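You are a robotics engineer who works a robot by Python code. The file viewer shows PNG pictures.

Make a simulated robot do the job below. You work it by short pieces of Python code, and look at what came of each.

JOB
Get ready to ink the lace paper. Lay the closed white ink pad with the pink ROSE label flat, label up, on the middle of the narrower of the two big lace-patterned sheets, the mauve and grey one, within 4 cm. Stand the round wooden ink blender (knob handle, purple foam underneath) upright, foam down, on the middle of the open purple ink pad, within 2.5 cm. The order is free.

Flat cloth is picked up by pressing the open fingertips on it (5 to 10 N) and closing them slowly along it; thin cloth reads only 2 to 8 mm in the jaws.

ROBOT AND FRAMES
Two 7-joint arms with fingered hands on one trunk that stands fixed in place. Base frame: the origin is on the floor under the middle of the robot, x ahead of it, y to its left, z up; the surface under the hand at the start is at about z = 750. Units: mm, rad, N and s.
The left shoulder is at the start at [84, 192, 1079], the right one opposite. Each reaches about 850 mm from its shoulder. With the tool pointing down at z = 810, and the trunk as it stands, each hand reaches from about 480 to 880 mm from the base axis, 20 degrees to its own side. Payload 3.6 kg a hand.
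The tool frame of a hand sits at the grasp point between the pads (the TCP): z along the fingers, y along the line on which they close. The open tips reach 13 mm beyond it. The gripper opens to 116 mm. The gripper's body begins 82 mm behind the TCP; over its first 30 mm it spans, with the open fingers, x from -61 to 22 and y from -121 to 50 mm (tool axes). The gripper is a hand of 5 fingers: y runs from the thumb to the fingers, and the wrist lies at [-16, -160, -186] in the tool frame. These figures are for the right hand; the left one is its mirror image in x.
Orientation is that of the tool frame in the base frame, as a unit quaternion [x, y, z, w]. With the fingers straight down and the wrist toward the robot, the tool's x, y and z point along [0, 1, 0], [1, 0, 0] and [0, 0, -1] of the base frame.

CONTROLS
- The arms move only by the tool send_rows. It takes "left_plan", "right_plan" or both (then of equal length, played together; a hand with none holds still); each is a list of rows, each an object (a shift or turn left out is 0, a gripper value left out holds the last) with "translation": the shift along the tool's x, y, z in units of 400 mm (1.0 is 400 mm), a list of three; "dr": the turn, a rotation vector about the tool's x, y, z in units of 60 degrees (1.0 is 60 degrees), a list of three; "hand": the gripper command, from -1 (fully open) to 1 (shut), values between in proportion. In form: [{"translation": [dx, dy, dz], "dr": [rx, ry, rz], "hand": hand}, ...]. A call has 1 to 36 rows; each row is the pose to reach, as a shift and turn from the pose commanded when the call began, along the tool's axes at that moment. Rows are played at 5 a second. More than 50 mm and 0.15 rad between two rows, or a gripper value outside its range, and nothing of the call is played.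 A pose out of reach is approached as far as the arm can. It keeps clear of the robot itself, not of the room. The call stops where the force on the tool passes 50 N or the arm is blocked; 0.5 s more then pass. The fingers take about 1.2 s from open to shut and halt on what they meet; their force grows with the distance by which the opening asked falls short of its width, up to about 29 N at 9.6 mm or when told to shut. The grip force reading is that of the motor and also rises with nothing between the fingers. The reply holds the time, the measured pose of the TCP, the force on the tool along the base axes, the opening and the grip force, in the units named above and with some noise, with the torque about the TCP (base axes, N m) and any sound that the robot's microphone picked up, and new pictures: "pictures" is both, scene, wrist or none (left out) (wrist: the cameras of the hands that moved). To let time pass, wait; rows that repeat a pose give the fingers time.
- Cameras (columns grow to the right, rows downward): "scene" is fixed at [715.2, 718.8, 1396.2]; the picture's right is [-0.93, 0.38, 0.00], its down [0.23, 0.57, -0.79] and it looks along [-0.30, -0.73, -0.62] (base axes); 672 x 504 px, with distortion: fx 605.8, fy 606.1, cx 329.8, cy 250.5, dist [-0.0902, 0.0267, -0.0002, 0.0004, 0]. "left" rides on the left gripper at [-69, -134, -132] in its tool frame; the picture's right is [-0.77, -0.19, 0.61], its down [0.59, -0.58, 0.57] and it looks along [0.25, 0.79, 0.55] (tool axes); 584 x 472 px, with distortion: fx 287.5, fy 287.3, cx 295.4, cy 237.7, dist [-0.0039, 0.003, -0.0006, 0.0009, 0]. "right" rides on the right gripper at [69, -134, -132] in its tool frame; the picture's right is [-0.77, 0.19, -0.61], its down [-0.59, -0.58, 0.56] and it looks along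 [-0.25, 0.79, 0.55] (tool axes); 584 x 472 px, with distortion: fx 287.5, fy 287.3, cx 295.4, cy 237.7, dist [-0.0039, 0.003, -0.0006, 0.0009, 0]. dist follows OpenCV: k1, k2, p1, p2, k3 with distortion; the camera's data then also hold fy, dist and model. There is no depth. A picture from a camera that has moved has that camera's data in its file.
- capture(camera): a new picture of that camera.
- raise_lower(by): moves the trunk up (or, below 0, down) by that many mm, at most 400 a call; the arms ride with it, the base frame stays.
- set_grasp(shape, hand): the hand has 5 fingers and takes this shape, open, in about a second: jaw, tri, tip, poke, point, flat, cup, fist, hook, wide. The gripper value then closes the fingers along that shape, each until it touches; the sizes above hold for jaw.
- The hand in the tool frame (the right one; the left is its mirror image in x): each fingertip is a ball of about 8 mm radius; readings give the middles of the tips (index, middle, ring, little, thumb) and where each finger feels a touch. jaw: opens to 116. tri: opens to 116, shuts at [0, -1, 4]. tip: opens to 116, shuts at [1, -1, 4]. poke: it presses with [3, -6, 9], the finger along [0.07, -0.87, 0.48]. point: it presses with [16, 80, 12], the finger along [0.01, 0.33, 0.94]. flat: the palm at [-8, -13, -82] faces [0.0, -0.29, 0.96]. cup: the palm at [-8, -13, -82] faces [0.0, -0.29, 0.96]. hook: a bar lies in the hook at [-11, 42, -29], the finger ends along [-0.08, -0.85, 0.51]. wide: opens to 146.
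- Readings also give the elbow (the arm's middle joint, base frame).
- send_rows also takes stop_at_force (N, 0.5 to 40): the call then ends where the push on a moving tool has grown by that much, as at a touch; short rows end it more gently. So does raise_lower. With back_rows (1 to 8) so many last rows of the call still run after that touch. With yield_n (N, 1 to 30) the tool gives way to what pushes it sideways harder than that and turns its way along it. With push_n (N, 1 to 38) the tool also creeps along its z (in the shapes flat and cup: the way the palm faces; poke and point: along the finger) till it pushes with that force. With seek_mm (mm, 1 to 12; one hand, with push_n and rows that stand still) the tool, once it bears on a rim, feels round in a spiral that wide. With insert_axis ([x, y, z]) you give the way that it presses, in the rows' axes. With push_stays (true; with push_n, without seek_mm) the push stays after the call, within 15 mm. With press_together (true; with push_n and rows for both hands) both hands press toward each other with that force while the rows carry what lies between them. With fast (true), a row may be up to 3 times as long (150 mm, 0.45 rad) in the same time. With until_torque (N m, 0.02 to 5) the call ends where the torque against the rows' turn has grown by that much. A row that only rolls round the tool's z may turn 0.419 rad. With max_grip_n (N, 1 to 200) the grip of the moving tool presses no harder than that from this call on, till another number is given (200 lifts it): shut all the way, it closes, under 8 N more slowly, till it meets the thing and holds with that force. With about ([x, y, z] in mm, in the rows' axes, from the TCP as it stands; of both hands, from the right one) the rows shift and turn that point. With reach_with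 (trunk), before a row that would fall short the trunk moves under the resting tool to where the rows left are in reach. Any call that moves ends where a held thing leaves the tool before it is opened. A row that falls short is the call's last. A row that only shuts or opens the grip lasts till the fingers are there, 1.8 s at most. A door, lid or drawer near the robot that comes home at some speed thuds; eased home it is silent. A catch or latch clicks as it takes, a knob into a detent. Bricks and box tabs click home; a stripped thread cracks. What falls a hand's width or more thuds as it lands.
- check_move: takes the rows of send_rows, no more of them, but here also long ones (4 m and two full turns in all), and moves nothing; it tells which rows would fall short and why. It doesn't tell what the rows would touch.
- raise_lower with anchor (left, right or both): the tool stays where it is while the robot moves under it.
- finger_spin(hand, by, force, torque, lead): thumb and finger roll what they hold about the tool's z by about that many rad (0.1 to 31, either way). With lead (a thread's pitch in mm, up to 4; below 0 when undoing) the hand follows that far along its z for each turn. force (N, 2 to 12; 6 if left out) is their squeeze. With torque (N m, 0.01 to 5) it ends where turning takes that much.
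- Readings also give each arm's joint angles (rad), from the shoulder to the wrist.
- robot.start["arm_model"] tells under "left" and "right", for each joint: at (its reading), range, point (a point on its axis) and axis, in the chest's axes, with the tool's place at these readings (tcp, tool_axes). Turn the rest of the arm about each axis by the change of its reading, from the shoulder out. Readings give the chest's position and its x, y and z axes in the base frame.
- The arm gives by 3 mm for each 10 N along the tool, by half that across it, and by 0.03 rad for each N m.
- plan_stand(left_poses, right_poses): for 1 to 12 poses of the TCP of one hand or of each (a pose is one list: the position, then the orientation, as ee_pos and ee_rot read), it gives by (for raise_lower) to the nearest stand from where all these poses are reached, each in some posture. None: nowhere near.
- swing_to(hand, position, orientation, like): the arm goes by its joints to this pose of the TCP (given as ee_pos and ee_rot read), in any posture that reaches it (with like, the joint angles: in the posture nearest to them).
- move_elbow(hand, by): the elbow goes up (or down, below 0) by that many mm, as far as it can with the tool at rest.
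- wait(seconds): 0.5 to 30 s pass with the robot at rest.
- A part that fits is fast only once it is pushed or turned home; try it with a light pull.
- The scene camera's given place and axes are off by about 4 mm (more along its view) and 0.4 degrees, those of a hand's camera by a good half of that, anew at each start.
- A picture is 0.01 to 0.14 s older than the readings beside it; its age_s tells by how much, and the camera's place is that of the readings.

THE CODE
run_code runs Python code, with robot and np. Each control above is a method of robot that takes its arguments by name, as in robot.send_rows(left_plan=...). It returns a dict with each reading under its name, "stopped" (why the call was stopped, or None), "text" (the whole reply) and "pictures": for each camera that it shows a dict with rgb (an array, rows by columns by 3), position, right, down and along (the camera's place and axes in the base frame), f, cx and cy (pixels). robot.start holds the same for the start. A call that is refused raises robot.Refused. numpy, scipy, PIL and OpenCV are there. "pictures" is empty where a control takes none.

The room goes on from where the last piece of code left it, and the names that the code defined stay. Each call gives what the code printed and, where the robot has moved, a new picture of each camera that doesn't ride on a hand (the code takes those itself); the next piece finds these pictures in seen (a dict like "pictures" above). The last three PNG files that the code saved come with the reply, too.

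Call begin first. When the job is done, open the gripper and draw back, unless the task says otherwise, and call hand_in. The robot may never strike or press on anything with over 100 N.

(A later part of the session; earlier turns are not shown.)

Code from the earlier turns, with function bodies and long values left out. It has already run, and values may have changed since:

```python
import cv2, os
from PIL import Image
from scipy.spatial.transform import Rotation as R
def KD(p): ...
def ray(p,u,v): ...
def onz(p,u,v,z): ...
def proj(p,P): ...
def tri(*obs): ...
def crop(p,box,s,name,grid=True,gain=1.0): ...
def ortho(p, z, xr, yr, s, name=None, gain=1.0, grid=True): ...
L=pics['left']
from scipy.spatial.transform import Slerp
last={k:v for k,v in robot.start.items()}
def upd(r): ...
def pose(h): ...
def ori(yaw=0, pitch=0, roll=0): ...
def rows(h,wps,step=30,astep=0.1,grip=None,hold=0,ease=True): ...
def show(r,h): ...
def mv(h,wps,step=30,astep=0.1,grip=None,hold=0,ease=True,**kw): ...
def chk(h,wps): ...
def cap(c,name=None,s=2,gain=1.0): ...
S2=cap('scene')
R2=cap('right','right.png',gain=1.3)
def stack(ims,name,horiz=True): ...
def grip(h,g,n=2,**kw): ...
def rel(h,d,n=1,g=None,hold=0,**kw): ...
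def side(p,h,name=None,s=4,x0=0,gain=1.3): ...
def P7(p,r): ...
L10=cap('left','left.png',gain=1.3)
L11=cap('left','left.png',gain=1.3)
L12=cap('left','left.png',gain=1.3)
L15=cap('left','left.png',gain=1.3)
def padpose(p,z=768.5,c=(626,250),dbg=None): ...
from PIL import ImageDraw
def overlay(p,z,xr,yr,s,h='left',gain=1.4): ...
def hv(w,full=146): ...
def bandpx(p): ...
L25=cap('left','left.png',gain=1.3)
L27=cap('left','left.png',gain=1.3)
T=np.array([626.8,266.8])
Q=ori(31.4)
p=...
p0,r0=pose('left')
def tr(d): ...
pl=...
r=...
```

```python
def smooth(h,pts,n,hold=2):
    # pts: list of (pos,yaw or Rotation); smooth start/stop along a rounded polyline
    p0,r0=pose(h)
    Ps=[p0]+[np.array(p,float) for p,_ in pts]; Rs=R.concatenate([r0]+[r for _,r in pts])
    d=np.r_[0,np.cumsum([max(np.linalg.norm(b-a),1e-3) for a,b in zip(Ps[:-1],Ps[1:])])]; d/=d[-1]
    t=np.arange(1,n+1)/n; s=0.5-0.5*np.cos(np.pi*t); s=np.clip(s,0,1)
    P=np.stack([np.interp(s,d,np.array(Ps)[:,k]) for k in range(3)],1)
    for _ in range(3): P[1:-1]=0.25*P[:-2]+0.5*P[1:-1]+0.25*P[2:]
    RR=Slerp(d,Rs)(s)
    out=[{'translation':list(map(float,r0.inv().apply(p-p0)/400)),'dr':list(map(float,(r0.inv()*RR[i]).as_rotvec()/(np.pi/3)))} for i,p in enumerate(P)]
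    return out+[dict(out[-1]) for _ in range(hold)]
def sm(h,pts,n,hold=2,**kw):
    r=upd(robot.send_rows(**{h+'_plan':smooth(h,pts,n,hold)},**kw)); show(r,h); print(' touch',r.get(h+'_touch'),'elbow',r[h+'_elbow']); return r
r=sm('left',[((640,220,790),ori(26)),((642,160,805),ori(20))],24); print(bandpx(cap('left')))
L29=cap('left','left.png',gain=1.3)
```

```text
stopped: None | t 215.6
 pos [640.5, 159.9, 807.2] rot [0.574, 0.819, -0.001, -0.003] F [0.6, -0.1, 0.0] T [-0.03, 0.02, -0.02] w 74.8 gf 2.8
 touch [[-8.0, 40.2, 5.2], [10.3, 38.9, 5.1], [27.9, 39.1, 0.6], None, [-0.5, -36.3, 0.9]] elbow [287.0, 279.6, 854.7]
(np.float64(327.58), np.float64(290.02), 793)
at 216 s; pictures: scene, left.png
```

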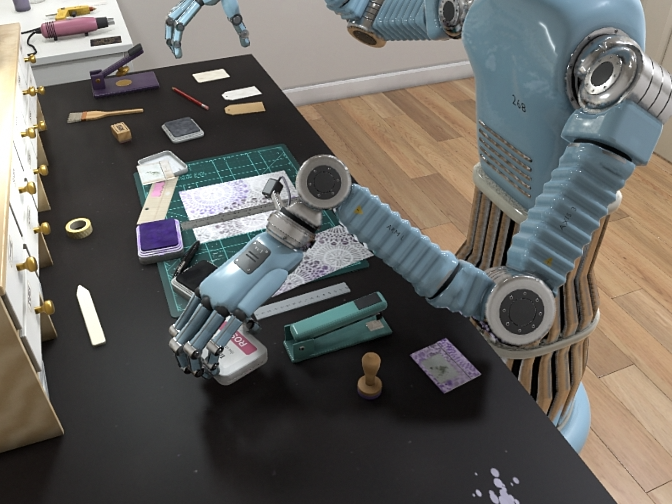

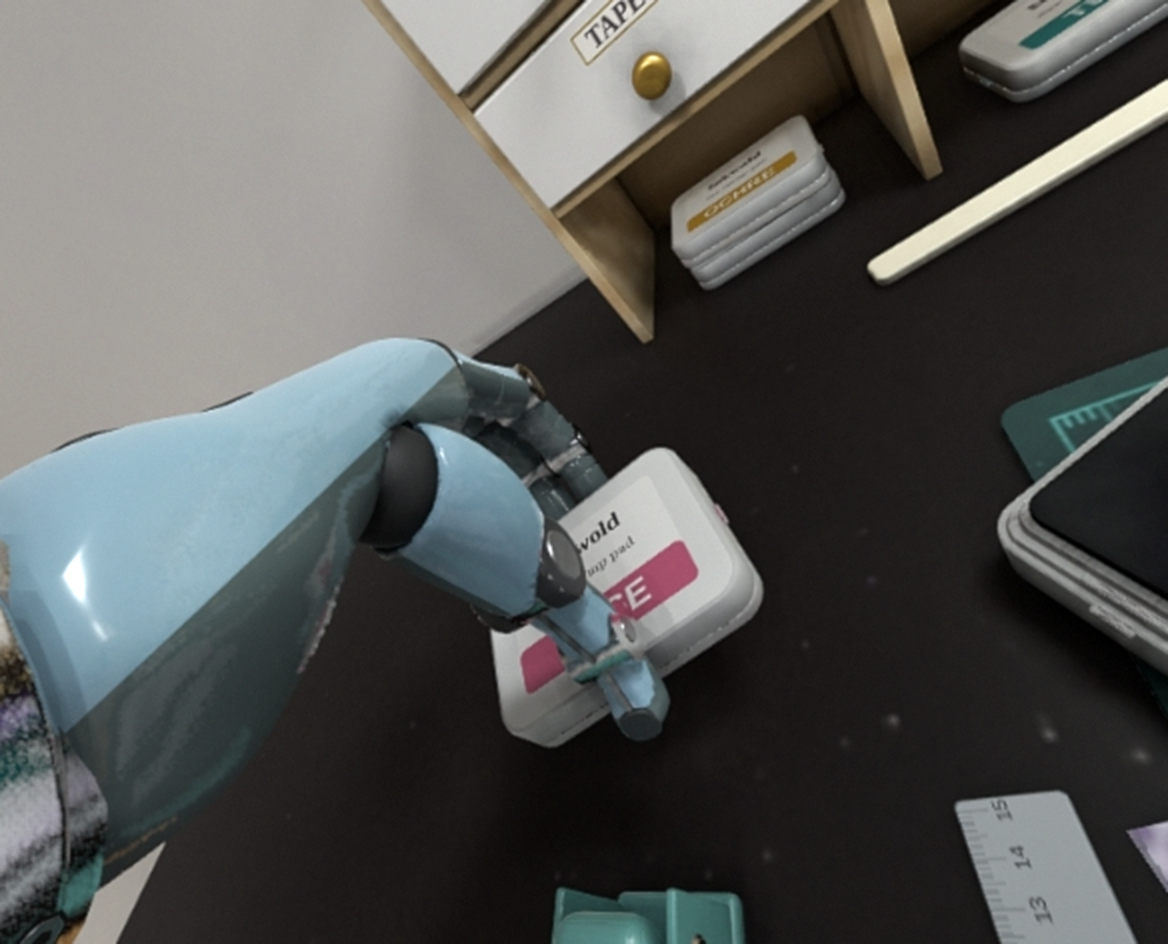

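```python
r=sm('left',[((640,112,818),ori(18)),((600,62,818),ori(15)),((530,15,816),ori(10))],30); print(bandpx(cap('left')))
if not r['stopped']:
    r=sm('left',[((465,-28,795),ori(10))],16); print(bandpx(cap('left')),last['left_joint angles'])
L30=cap('left','left.png',gain=1.3)
ortho(L30,754,(330,620),(-150,70),3,'a.png',gain=1.2)
```

```text
stopped: None | t 222.2
 pos [528.3, 14.2, 816.1] rot [0.642, 0.767, -0.001, 0.002] F [-0.1, -0.3, -0.5] T [-0.02, -0.04, 0.03] w 74.7 gf 2.0
 touch [[-9.2, 38.6, 4.8], [10.6, 39.0, 4.9], [27.5, 38.0, 0.6], None, [-0.6, -35.5, 2.1]] elbow [273.7, 217.8, 828.1]
(np.float64(328.64), np.float64(290.43), 804)
stopped: None | t 225.9
 pos [466.7, -28.6, 794.2] rot [0.644, 0.765, -0.001, 0.002] F [-0.2, -0.5, -0.8] T [-0.04, 0.0, -0.04] w 74.7 gf 2.0
 touch [[-8.5, 39.1, 4.9], [9.8, 38.7, 4.4], [27.1, 37.4, -0.3], None, [-0.2, -35.8, 2.3]] elbow [243.4, 187.7, 808.7]
(np.float64(328.76), np.float64(290.56), 807) [0.665, 0.127, -0.836, 2.176, -0.377, -2.009, 0.981]
at 226 s; pictures: scene, left.png, a.png
```

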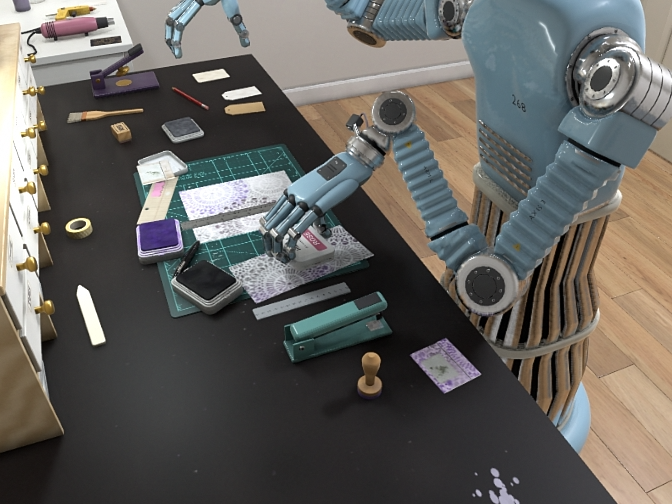

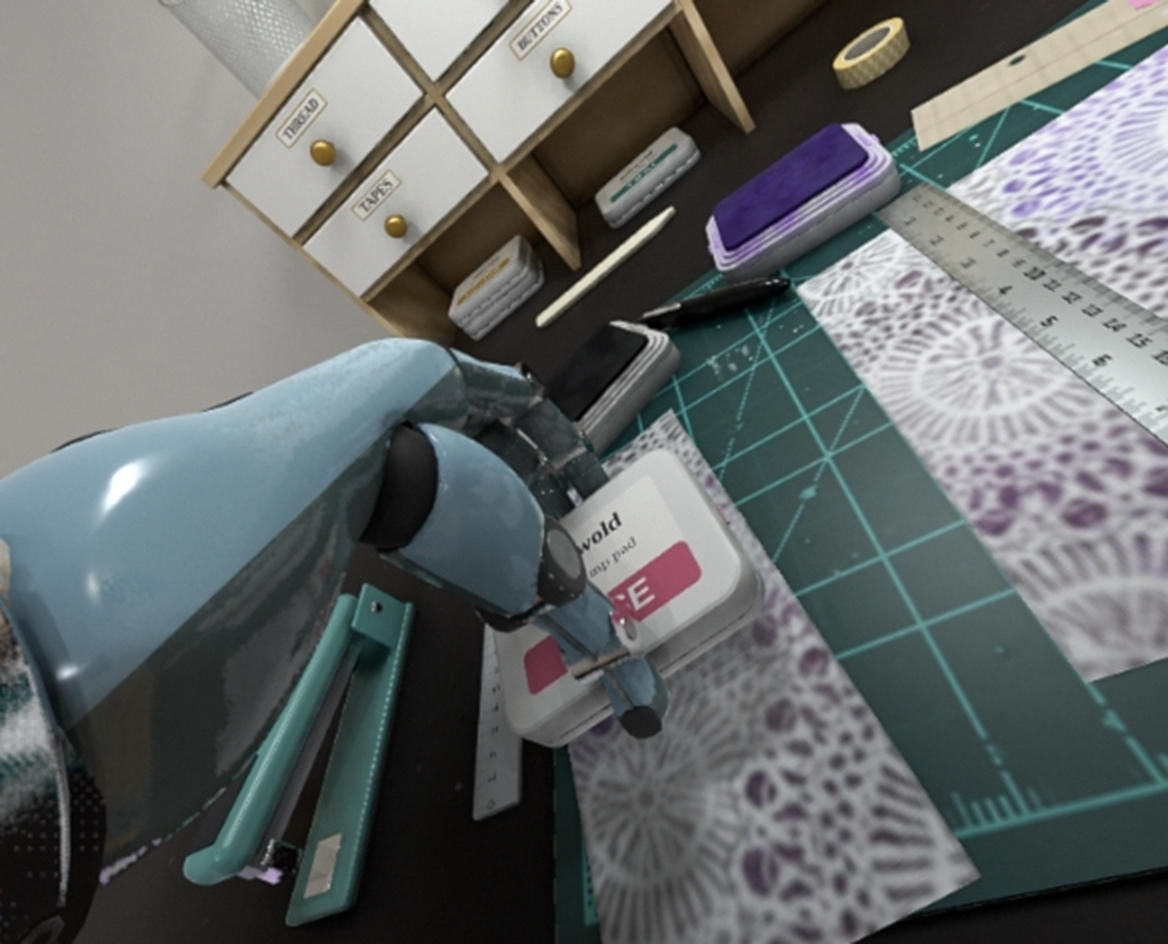

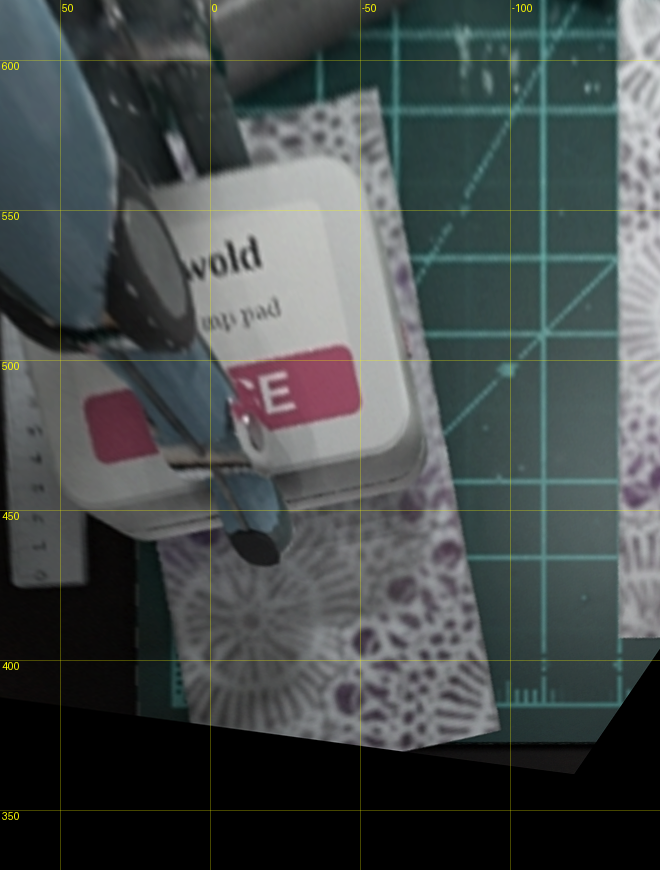

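```python
r=sm('left',[((469,-27,779),ori(10.5))],6)
p=pose('left')[0]
r=rel('left',(0,0,769-p[2]),n=6,hold=2,stop_at_force=2.5); print(r['left_elbow'],bandpx(cap('left')))
r=upd(robot.wait(seconds=0.6)); show(r,'left'); print(r.get('left_touch'))
```

```text
stopped: None | t 227.6
 pos [467.6, -25.7, 779.1] rot [0.641, 0.768, 0.004, 0.0] F [-0.1, -0.2, -0.4] T [-0.03, 0.01, 0.0] w 74.7 gf 1.9
 touch [[-9.1, 40.0, 5.4], [10.3, 38.8, 4.9], [28.7, 37.6, -0.6], None, [-0.8, -35.8, 2.5]] elbow [237.7, 191.4, 805.1]
stopped: stopped in row 6 (left hand): the force on the tool changed by as much as was asked; the commanded pose now lies on the row's line, as far along as the tool got | t 229.3
 pos [466.9, -26.5, 772.5] rot [0.641, 0.768, 0.002, -0.001] F [0.0, 0.7, 1.3] T [-0.01, 0.08, 0.02] w 74.7 gf 2.2
 touch [[-9.2, 39.9, 4.8], [10.6, 39.6, 5.5], [28.2, 39.8, 0.1], None, [-0.9, -36.7, 1.5]]
[233.8, 194.1, 802.8] (np.float64(328.02), np.float64(289.6), 773)
stopped: None | t 229.9
 pos [466.9, -26.5, 772.5] rot [0.641, 0.768, 0.002, -0.001] F [0.8, 1.3, 1.4] T [-0.04, 0.04, -0.01] w 74.7 gf 2.6
[[-8.9, 40.0, 4.7], [9.6, 38.8, 5.4], [27.8, 39.0, 0.9], None, [-0.7, -35.0, 0.8]]
at 230 s; pictures: scene
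```

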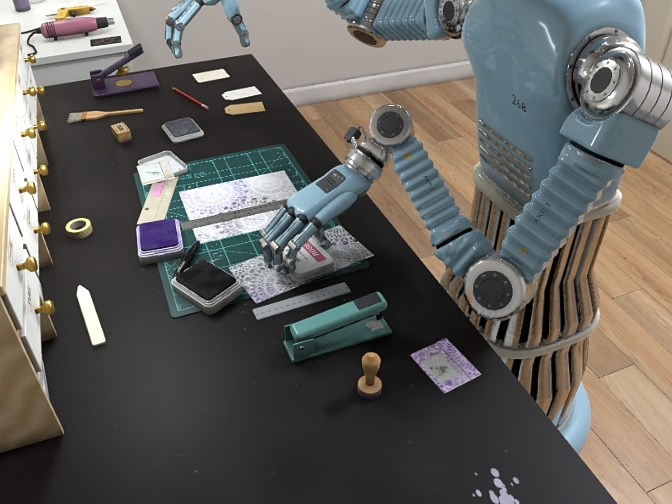

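```python
rel('left',(0,0,-2),n=2,hold=1,stop_at_force=3)
grip('left',hv(82)); grip('left',hv(106))
p=pose('left')[0]
chk('left',[((p[0]+5,p[1],810),ori(5)),((490,-10,870),ori(-20)),((500,120,930),ori(-30))])
```

```text
stopped: None | t 230.8
 pos [466.4, -26.5, 772.0] rot [0.641, 0.768, 0.003, -0.001] F [0.3, -0.5, 3.3] T [-0.03, 0.07, 0.02] w 75.1 gf 2.4
 touch [[-9.2, 40.2, 5.1], [10.5, 38.6, 4.4], [26.8, 38.1, -0.3], None, [-1.3, -36.6, 1.2]]
stopped: None | t 232.1
 pos [467.6, -26.6, 770.6] rot [0.641, 0.768, 0.003, -0.001] F [0.0, -0.5, 0.4] T [0.01, 0.01, -0.02] w 82.8 gf 0.0
 tips [[-9.1, 48.0, 4.8], [10.5, 48.8, 4.4], [27.3, 49.8, -0.3], [43.8, 50.8, -15.6], [-0.3, -50.1, 4.8]]
stopped: None | t 233.3
 pos [467.6, -26.5, 770.7] rot [0.641, 0.768, 0.003, -0.001] F [-0.1, 0.5, 0.3] T [0.0, -0.02, 0.02] w 106.0 gf 0.0
 tips [[-8.5, 60.0, 5.1], [9.8, 61.5, 3.8], [28.2, 61.8, 0.3], [44.5, 63.5, -19.0], [0.9, -62.5, 4.2]]
every row is in reach
left fingertips at the last pose, as now bent (base frame): [[548.0, 83.0, 925.0], [558.0, 99.0, 926.0], [568.0, 115.0, 930.0], [577.0, 127.0, 948.0], [446.0, 152.0, 926.0]]
at 233 s; pictures: scene
```

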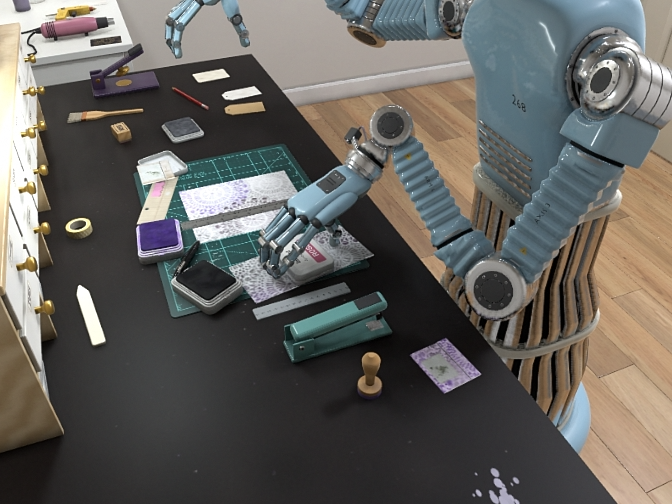

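```python
p=pose('left')[0]
sm('left',[((p[0]+2,p[1],805),ori(9)),((490,-10,870),ori(-20)),((500,60,930),ori(-30))],18)
L31=cap('left','left.png',gain=1.2)
sm('left',[((470,330,940),ori(-10))],16)
L32=cap('left'); S5=cap('scene')
stack([ortho(S5,753,(320,620),(-150,90),2.5),ortho(L31,753,(320,620),(-150,90),2.5,gain=1.2)],'a.png')
Image.fromarray(L32['rgb']).resize((1168,944),Image.LANCZOS).save('b.png')
print(padpose(S5,772,c=(465,-30)),padpose(L31,772,c=(465,-30)))
```

```text
stopped: None | t 237.4
 pos [500.2, 61.3, 930.1] rot [0.865, 0.502, 0.0, -0.001] F [-0.3, -0.4, -0.8] T [0.01, -0.02, -0.01] w 106.0 gf 0.1
 touch None elbow [300.7, 333.5, 897.3]
stopped: None | t 241.1
 pos [470.2, 330.1, 938.4] rot [0.766, 0.643, -0.002, 0.001] F [-0.6, 0.3, 1.0] T [0.01, 0.0, -0.01] w 106.0 gf 0.1
 touch None elbow [144.1, 442.0, 905.6]
(array([443.14468384, -34.60322952]), 70.89340209960938, 15.973773956298828, 100.7965440750122) (array([453.82214355, -27.61056519]), 69.27802276611328, 15.689291000366211, 101.30993270874023)
at 241 s; pictures: scene, left.png, a.png, b.png
```

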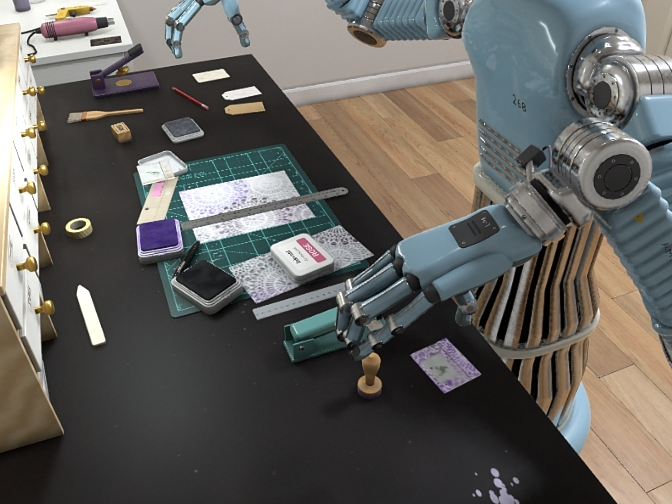

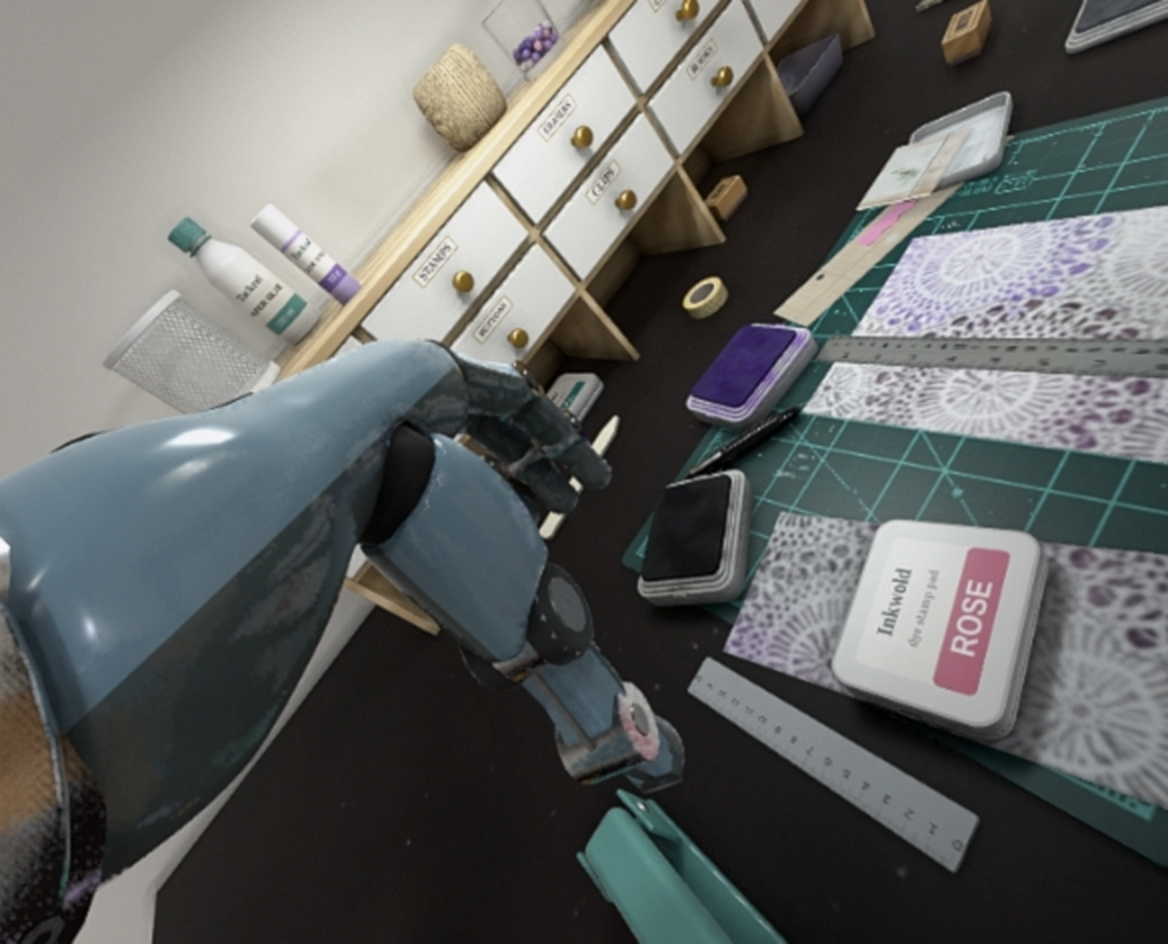

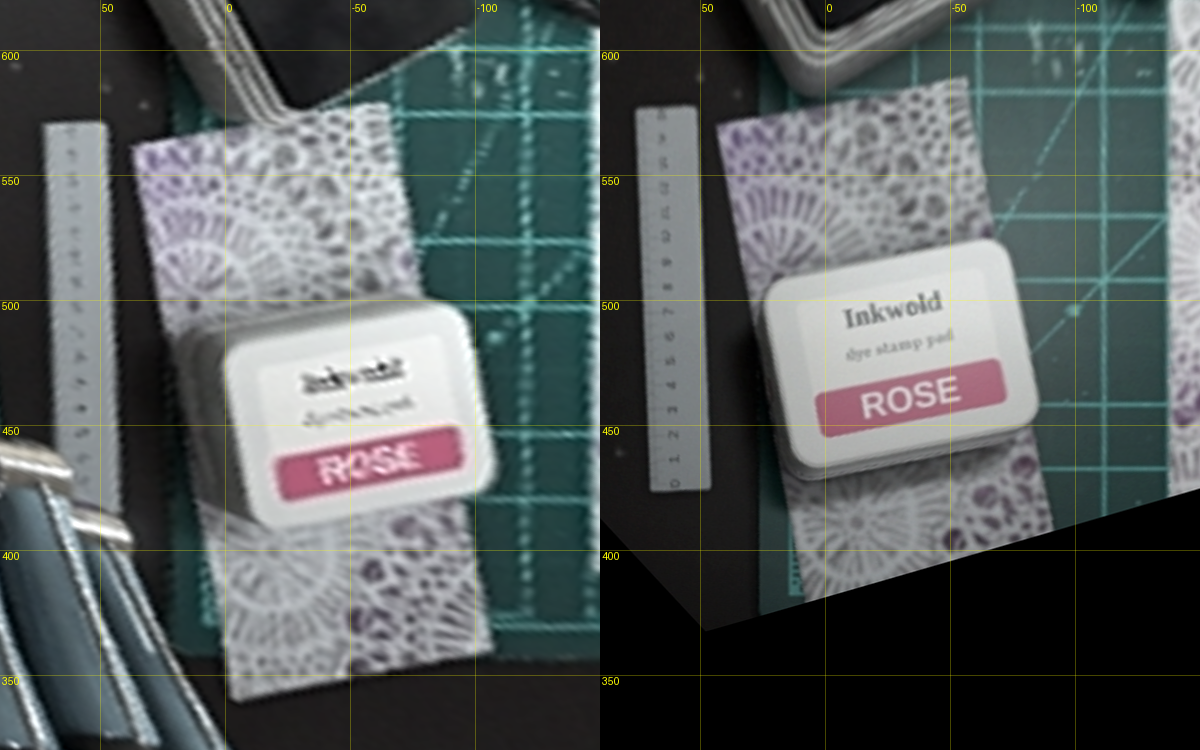

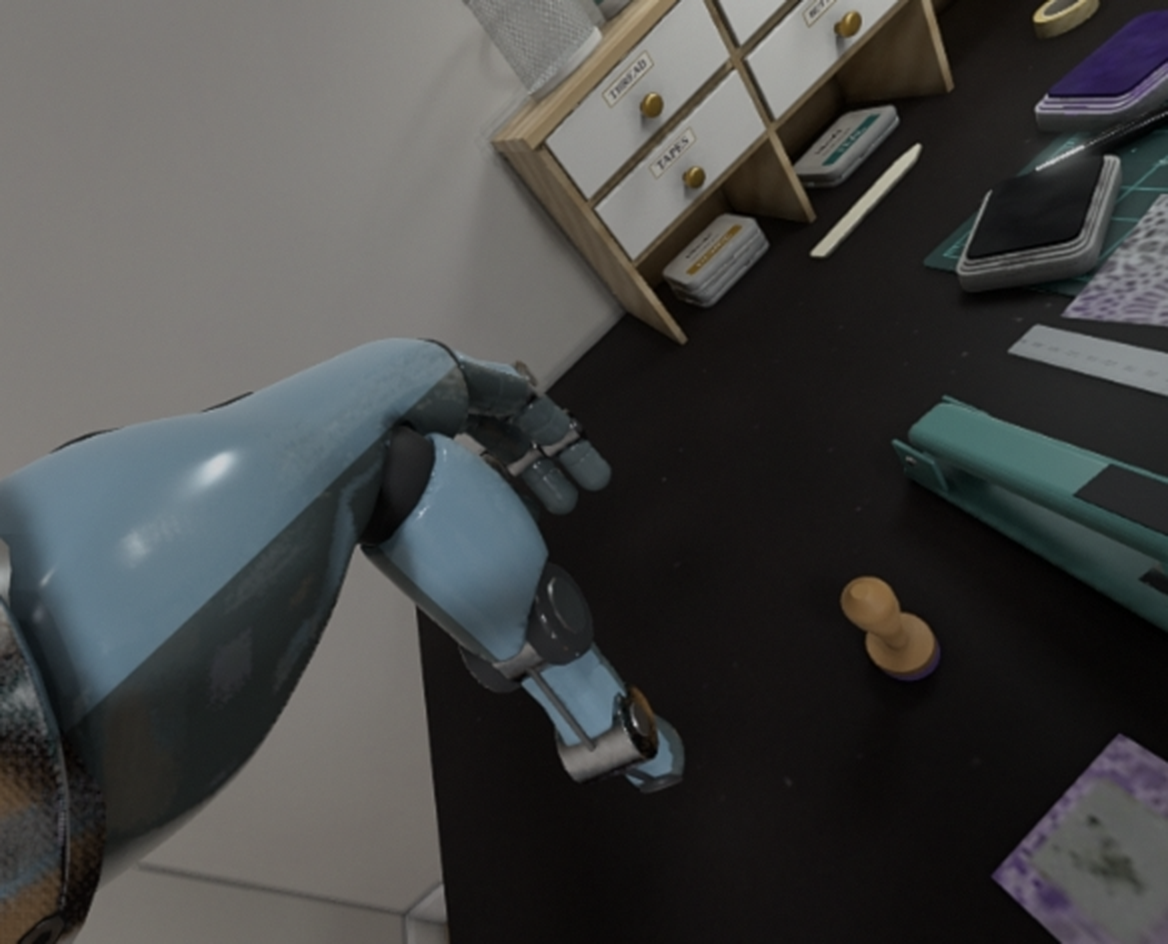

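```python
h2=lambda u,v:(u/2-0.25,v/2-0.25)
obs=[(L,497.7,354.3),(L10,*h2(1103,487)),(L11,*h2(1030,265)),(L12,*h2(990,126)),(L15,*h2(1069,463)),(L25,*h2(1118,575)),(L32,*h2(860,594))]
B,res=tri(*obs); print(B,np.round(res,1))
def vert(p,c,s=6,w=35,zr=(740,845),gain=1.4):
    d=np.array([c[0]-p['position'][0],c[1]-p['position'][1],0]); d/=np.linalg.norm(d); e=np.array([d[1],-d[0],0])
    a=np.arange(-w,w,1/s); zs=np.arange(zr[1],zr[0],-1/s); A,Z=np.meshgrid(a,zs)
    P=np.array([c[0],c[1],0])+A.ravel()[:,None]*e+Z.ravel()[:,None]*np.array([0,0,1.])
    uv=proj(p,P).astype(np.float32)
    o=cv2.remap(p['rgb'],uv[:,0].reshape(A.shape),uv[:,1].reshape(A.shape),cv2.INTER_CUBIC)
    im=Image.fromarray(np.clip(o*gain,0,255).astype(np.uint8)); dr=ImageDraw.Draw(im,'RGBA')
    for z in range(zr[0],zr[1],10): dr.line([(0,(zr[1]-z)*s),(im.width,(zr[1]-z)*s)],fill=(255,255,0,60)); dr.text((0,(zr[1]-z)*s),str(z),fill=(255,255,0))
    for x in range(-30,31,10): dr.line([((x+w)*s,0),((x+w)*s,im.height)],fill=(255,255,0,60)); dr.text(((x+w)*s,0),str(x),fill=(255,255,0))
    return im
stack([vert(p,B) for p in (L12,L11,L32)],'a.png')
stack([ortho(p,779,(620,740),(-220,-100),4,gain=1.3) for p in (L31,L30,R2)],'b.png')
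```

```text
[478.94456237 259.28210164 822.1913212 ] [2.5 1.2 0.8 1.4 1.4 3.5 1.4]
at 241 s; pictures: a.png, b.png
```

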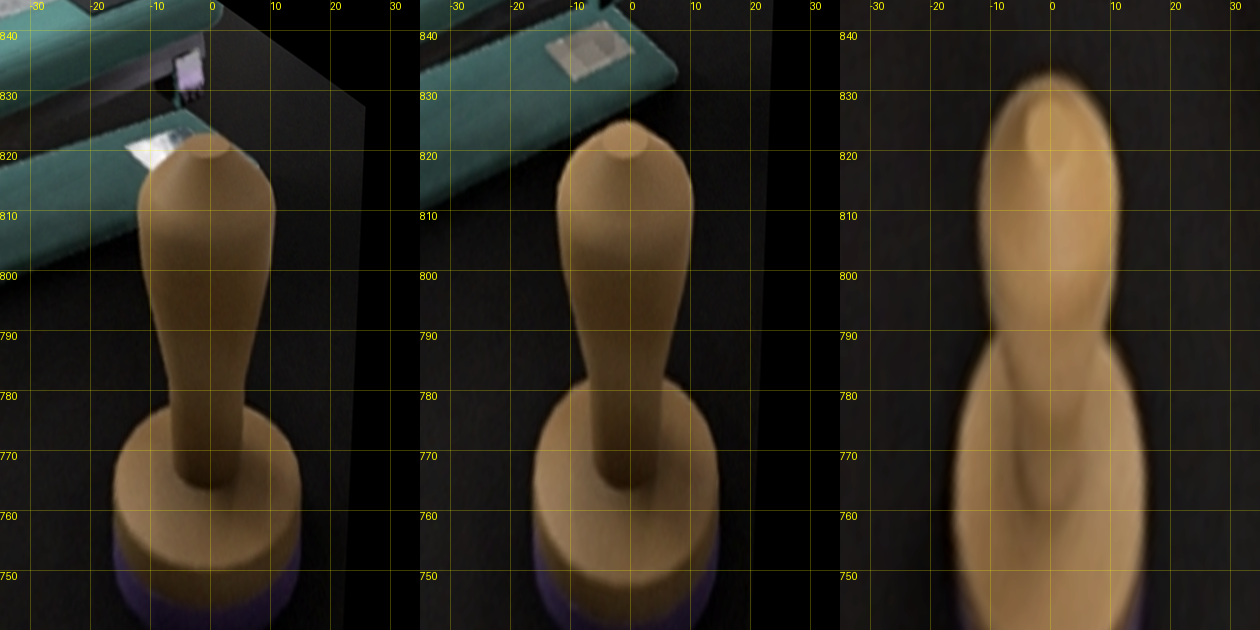

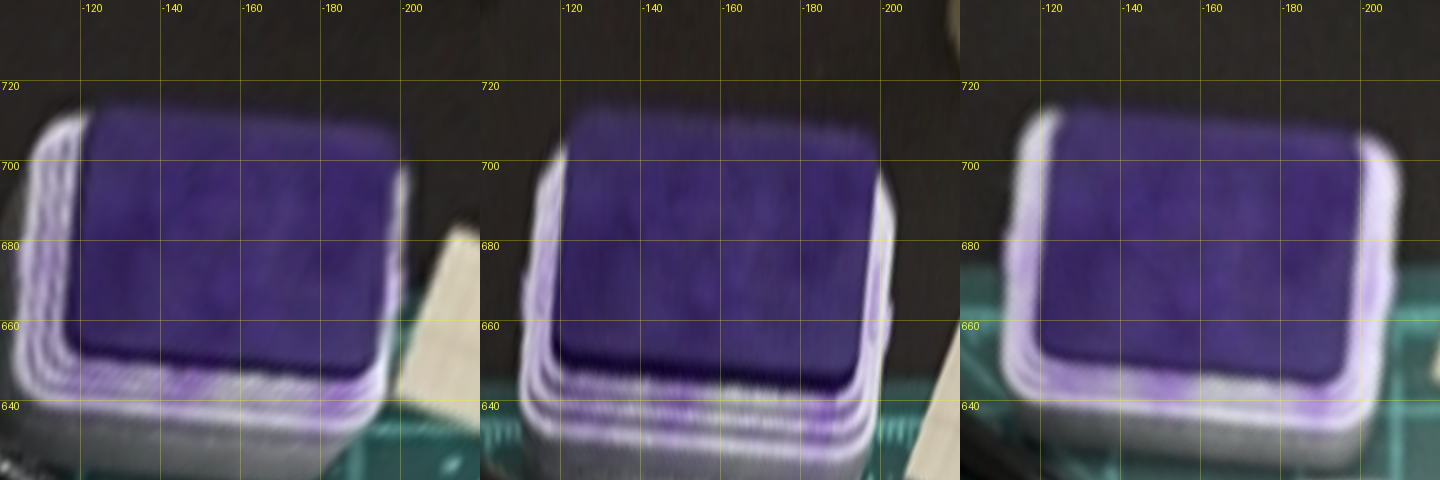

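```python
upd(robot.set_grasp(shape='jaw',hand='left'))
hj=lambda w:hv(w,116)
grip('left',hj(64))
Q=ori(-25)
chk('left',[((479,259,870),Q),((479,259,810),Q),((479,259,910),Q),((640,60,900),ori(-30)),((681,-159,890),ori(-30)),((681,-159,835),ori(-30))])
sm('left',[((479,262,900),Q),((479,259,860),Q)],12,hold=3)
L33=cap('left','left.png',gain=1.3)
stack([overlay(L33,822,(430,530),(210,310),5),overlay(L33,810,(430,530),(210,310),5),overlay(L33,764,(430,530),(210,310),5)],'a.png')
```

```text
stopped: None | t 243.7
 pos [470.2, 329.9, 938.5] rot [0.766, 0.643, -0.002, 0.001] F [-0.4, -0.3, 0.4] T [0.02, -0.02, 0.0] w 65.1 gf 0.0
 tips [[-9.1, 39.2, 4.9], [10.3, 39.9, 5.2], [28.0, 41.0, -0.9], [44.5, 43.5, -16.2], [0.2, -40.7, 4.8]]
every row is in reach
left fingertips at the last pose, as now bent (base frame): [[709.0, -187.0, 830.0], [720.0, -171.0, 830.0], [730.0, -156.0, 835.0], [740.0, -143.0, 852.0], [645.0, -139.0, 830.0]]
stopped: None | t 246.8
 pos [480.6, 259.3, 860.4] rot [0.845, 0.534, 0.001, -0.002] F [0.1, -0.1, -0.1] T [0.0, 0.0, 0.01] w 65.2 gf 0.1
 touch None elbow [128.2, 413.5, 867.2]
at 247 s; pictures: scene, left.png, a.png
```

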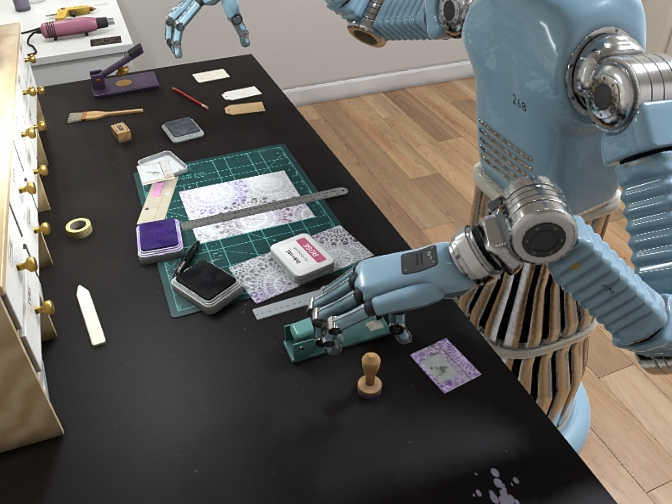

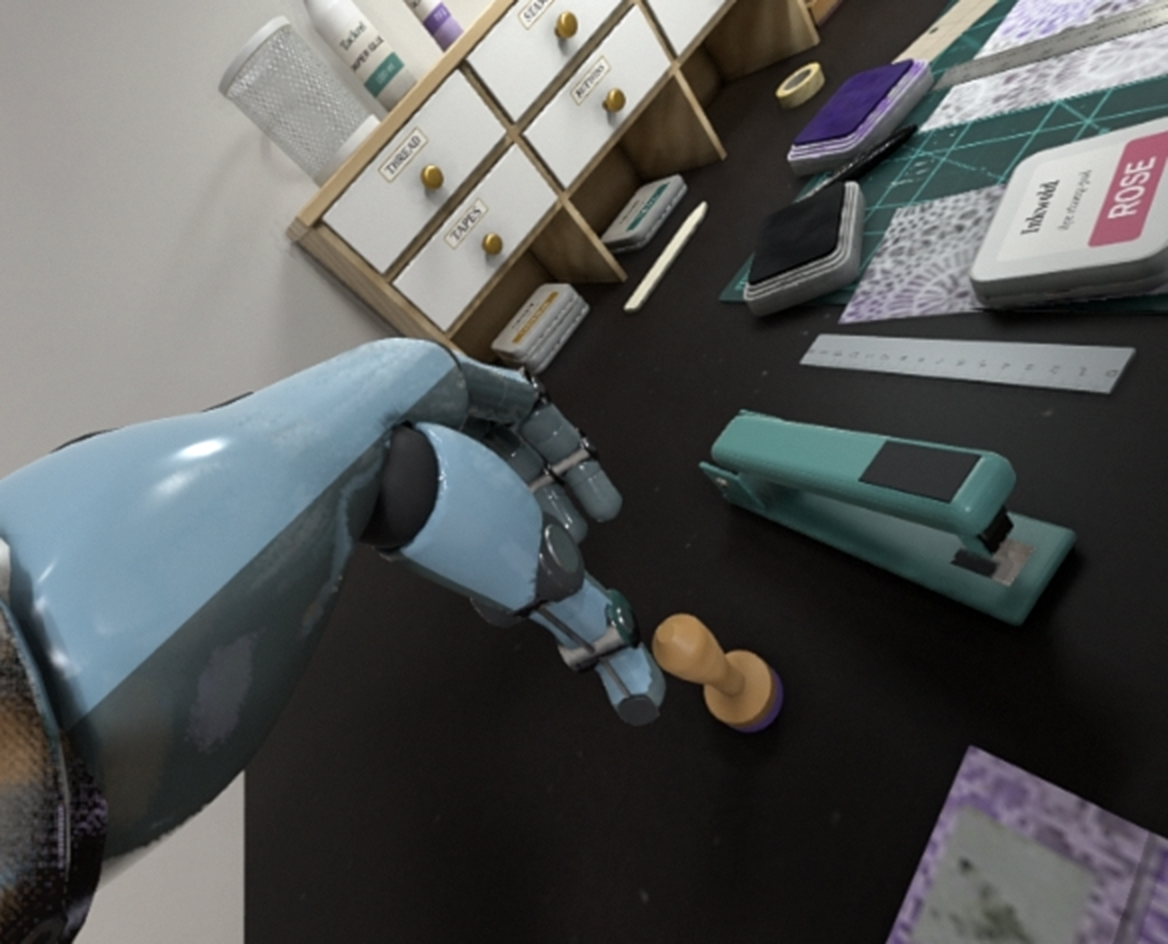

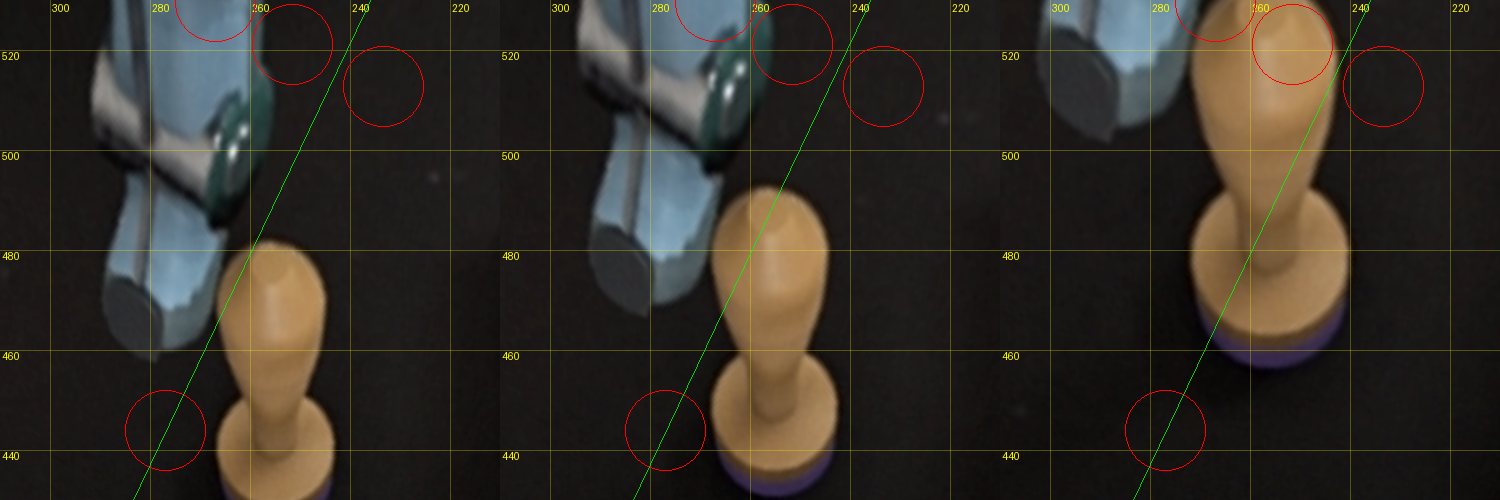

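```python
T=np.array([477.5,258.0])
p=pose('left')[0]
rel('left',(T[0]-p[0],T[1]-p[1],825-p[2]),n=5,hold=1,stop_at_force=2.5)
p=pose('left')[0]
rel('left',(T[0]-p[0],T[1]-p[1],811-p[2]),n=3,hold=2,stop_at_force=2.5)
grip('left',hj(44))
L34=cap('left'); S6=cap('scene')
def mark(p,box,s,h='left',pts=[],gain=1.4):
    im=Image.fromarray(np.clip(p['rgb']*float(gain),0,255).astype(np.uint8)).crop(box); im=im.resize((im.width*s,im.height*s),Image.BICUBIC); d=ImageDraw.Draw(im)
    p0,r0=pose(h)
    for W,rad,col in [(p0+r0.apply(t),7.5,(255,0,0)) for t in last[h+'_fingertips']]+[(np.array(a,float),b,(0,255,0)) for a,b in pts]:
        u,v=proj(p,W)[0]; rr=rad*p['f']/((W-p['position'])@p['along'])
        u=(u-box[0]+.5)*s; v=(v-box[1]+.5)*s; d.ellipse([u-rr*s,v-rr*s,u+rr*s,v+rr*s],outline=col)
    return im
p0,r0=pose('left')
stack([mark(L34,(250,220,390,380),5,pts=[((p0[0],p0[1],810),11.5)]),mark(S6,(320,320,420,420),8,pts=[((p0[0],p0[1],810),11.5)])],'a.png')
overlay(L34,764,(430,530),(210,310),5).save('b.png')
```

```text
stopped: None | t 248.8
 pos [476.3, 259.0, 825.2] rot [0.845, 0.534, 0.001, -0.002] F [0.0, -0.2, -0.4] T [-0.01, 0.02, -0.02] w 65.2 gf 0.0
 touch None
stopped: None | t 249.9
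 pos [478.6, 257.0, 811.2] rot [0.845, 0.534, 0.001, -0.002] F [-0.1, -0.4, -0.3] T [0.0, -0.04, 0.01] w 65.2 gf 0.1
 touch None
stopped: None | t 251.4
 pos [478.6, 257.1, 811.3] rot [0.845, 0.534, 0.001, -0.002] F [0.2, 1.2, -0.5] T [0.0, -0.01, 0.0] w 43.3 gf 0.1
 tips [[-9.2, 29.5, 4.8], [9.9, 30.0, 3.5], [28.2, 31.4, -0.3], [44.4, 32.5, -16.0], [-0.3, -30.9, 5.6]]
at 251 s; pictures: scene, a.png, b.png
```

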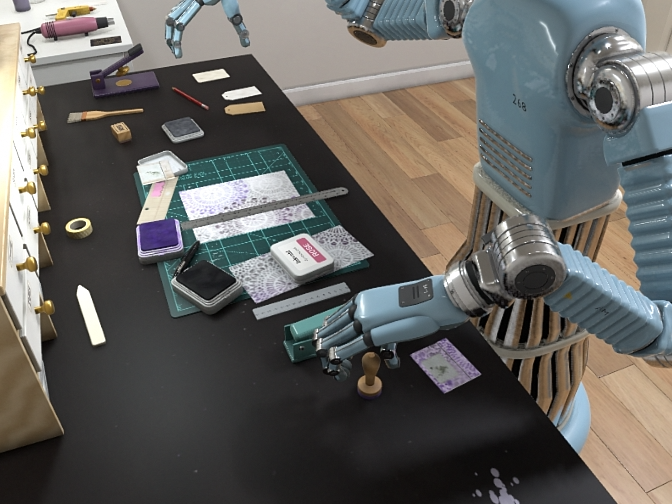

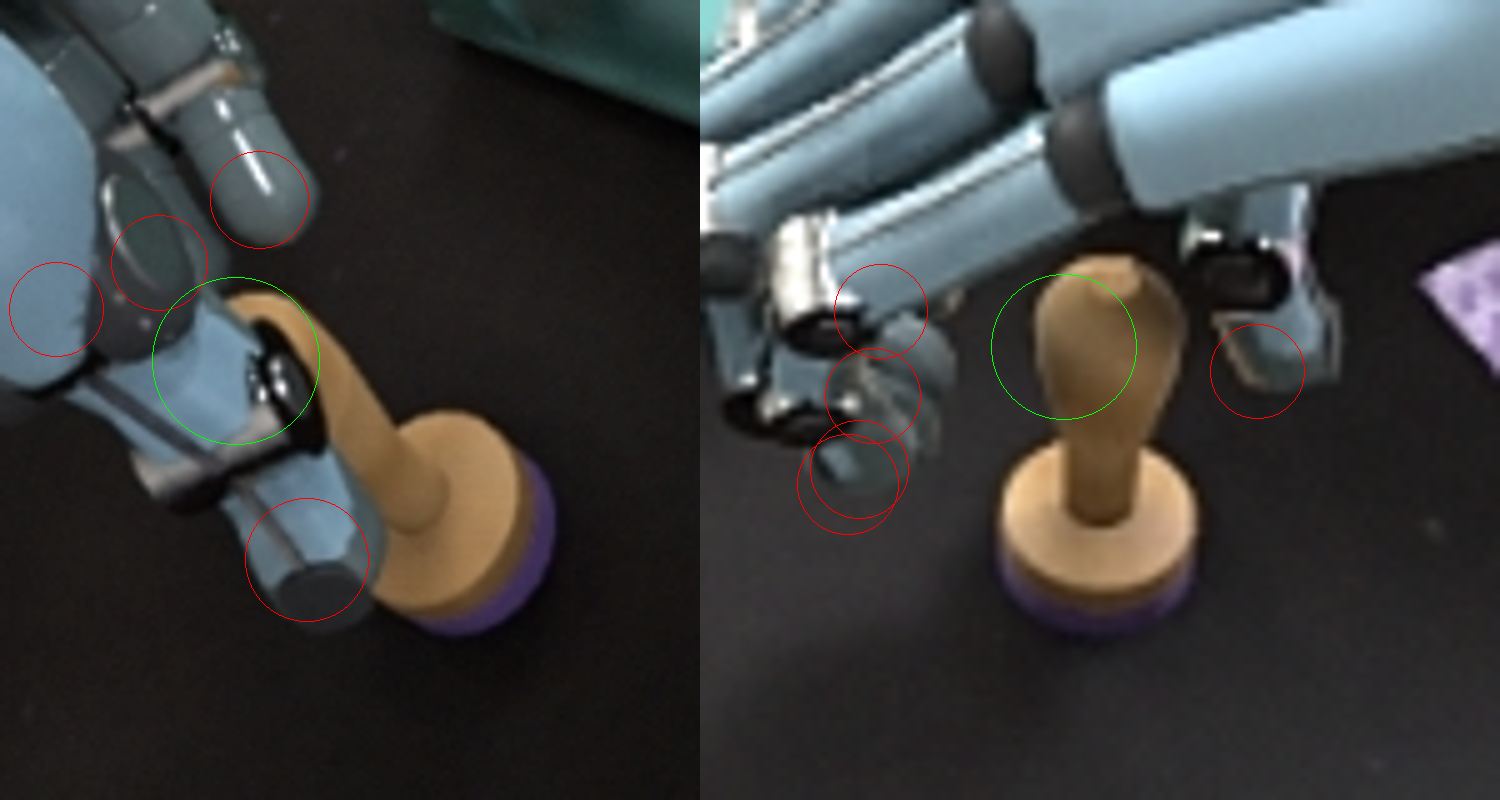

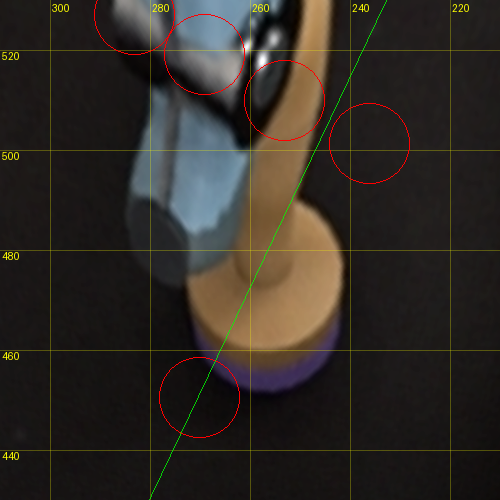

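```python
rel('left',(-3.0,1.2,0),n=1,hold=2)
r=grip('left',hj(30)); print(r.get('left_touch'))
L35=cap('left'); S7=cap('scene'); p0,r0=pose('left')
a=[mark(L35,(250,220,390,380),4,pts=[((p0[0],p0[1],810),11.5)]),mark(S7,(320,320,420,420),6,pts=[((p0[0],p0[1],810),11.5)])]
stack(a,'a.png')
```

```text
stopped: None | t 252.1
 pos [475.2, 257.6, 811.3] rot [0.845, 0.534, 0.001, -0.002] F [0.2, -0.5, -0.1] T [0.02, -0.01, 0.01] w 44.1 gf 0.0
 touch None
stopped: None | t 253.3
 pos [475.3, 257.7, 811.4] rot [0.845, 0.534, 0.001, -0.002] F [-1.0, -0.3, 0.7] T [0.02, -0.02, 0.02] w 28.4 gf 0.1
 tips [[-7.8, 23.1, 4.8], [10.3, 23.1, 4.9], [27.5, 24.1, 0.1], [43.9, 26.9, -16.2], [-0.7, -22.7, 3.9]]
None
at 253 s; pictures: scene, a.png
```

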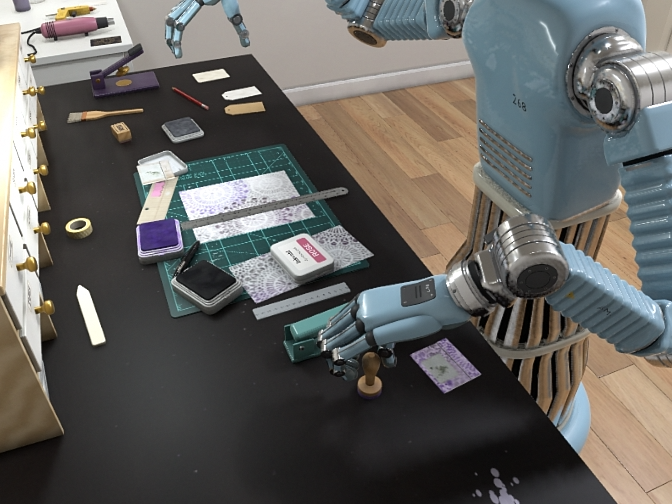

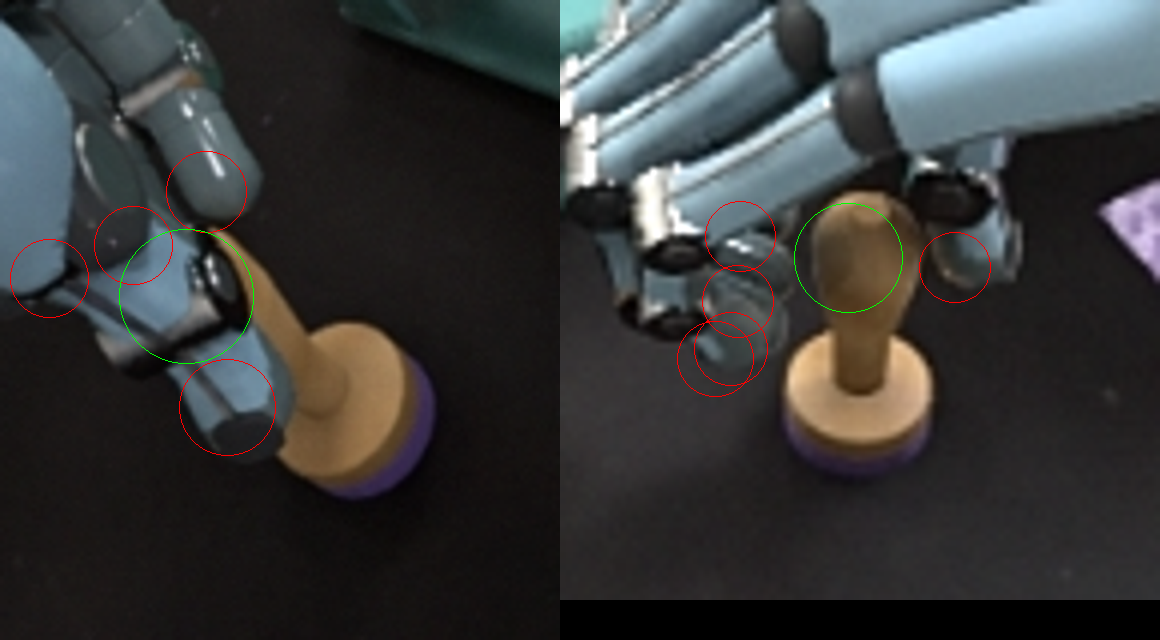

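```python
r=grip('left',1,n=3,max_grip_n=5); print(r.get('left_touch'))
r=upd(robot.wait(seconds=0.8)); show(r,'left'); print(r['left_fingertips'],r.get('left_touch'))
L36=cap('left'); S8=cap('scene'); p0,r0=pose('left')
a=[mark(L36,(250,220,390,380),4),mark(S8,(320,320,420,420),6)]
stack(a,'a.png')
```

```text
stopped: None | t 254.8
 pos [475.2, 257.7, 811.3] rot [0.845, 0.534, 0.001, -0.002] F [0.4, 0.3, -0.2] T [-0.04, -0.02, 0.03] w 11.4 gf 3.3
 tips [[-9.2, 12.0, 5.1], [10.4, 14.9, 4.4], [27.3, 7.2, 0.3], [43.8, 9.7, -15.5], [0.4, -17.8, 3.8]]
[[-4.9, 7.1, 2.4], [7.8, 9.8, 3.2], None, None, [2.1, -10.8, 4.3]]
stopped: None | t 255.6
 pos [475.3, 257.7, 811.3] rot [0.845, 0.534, 0.001, -0.002] F [0.3, -0.6, 0.1] T [0.05, -0.01, 0.0] w 11.3 gf 4.0
[[-9.2, 12.0, 5.1], [10.4, 14.9, 4.4], [27.3, 7.2, 0.3], [43.8, 9.7, -15.5], [0.4, -17.8, 3.8]] [[-5.3, 6.8, 2.7], [8.3, 9.6, 2.8], None, None, [1.4, -11.4, 2.6]]
at 256 s; pictures: scene, a.png
```

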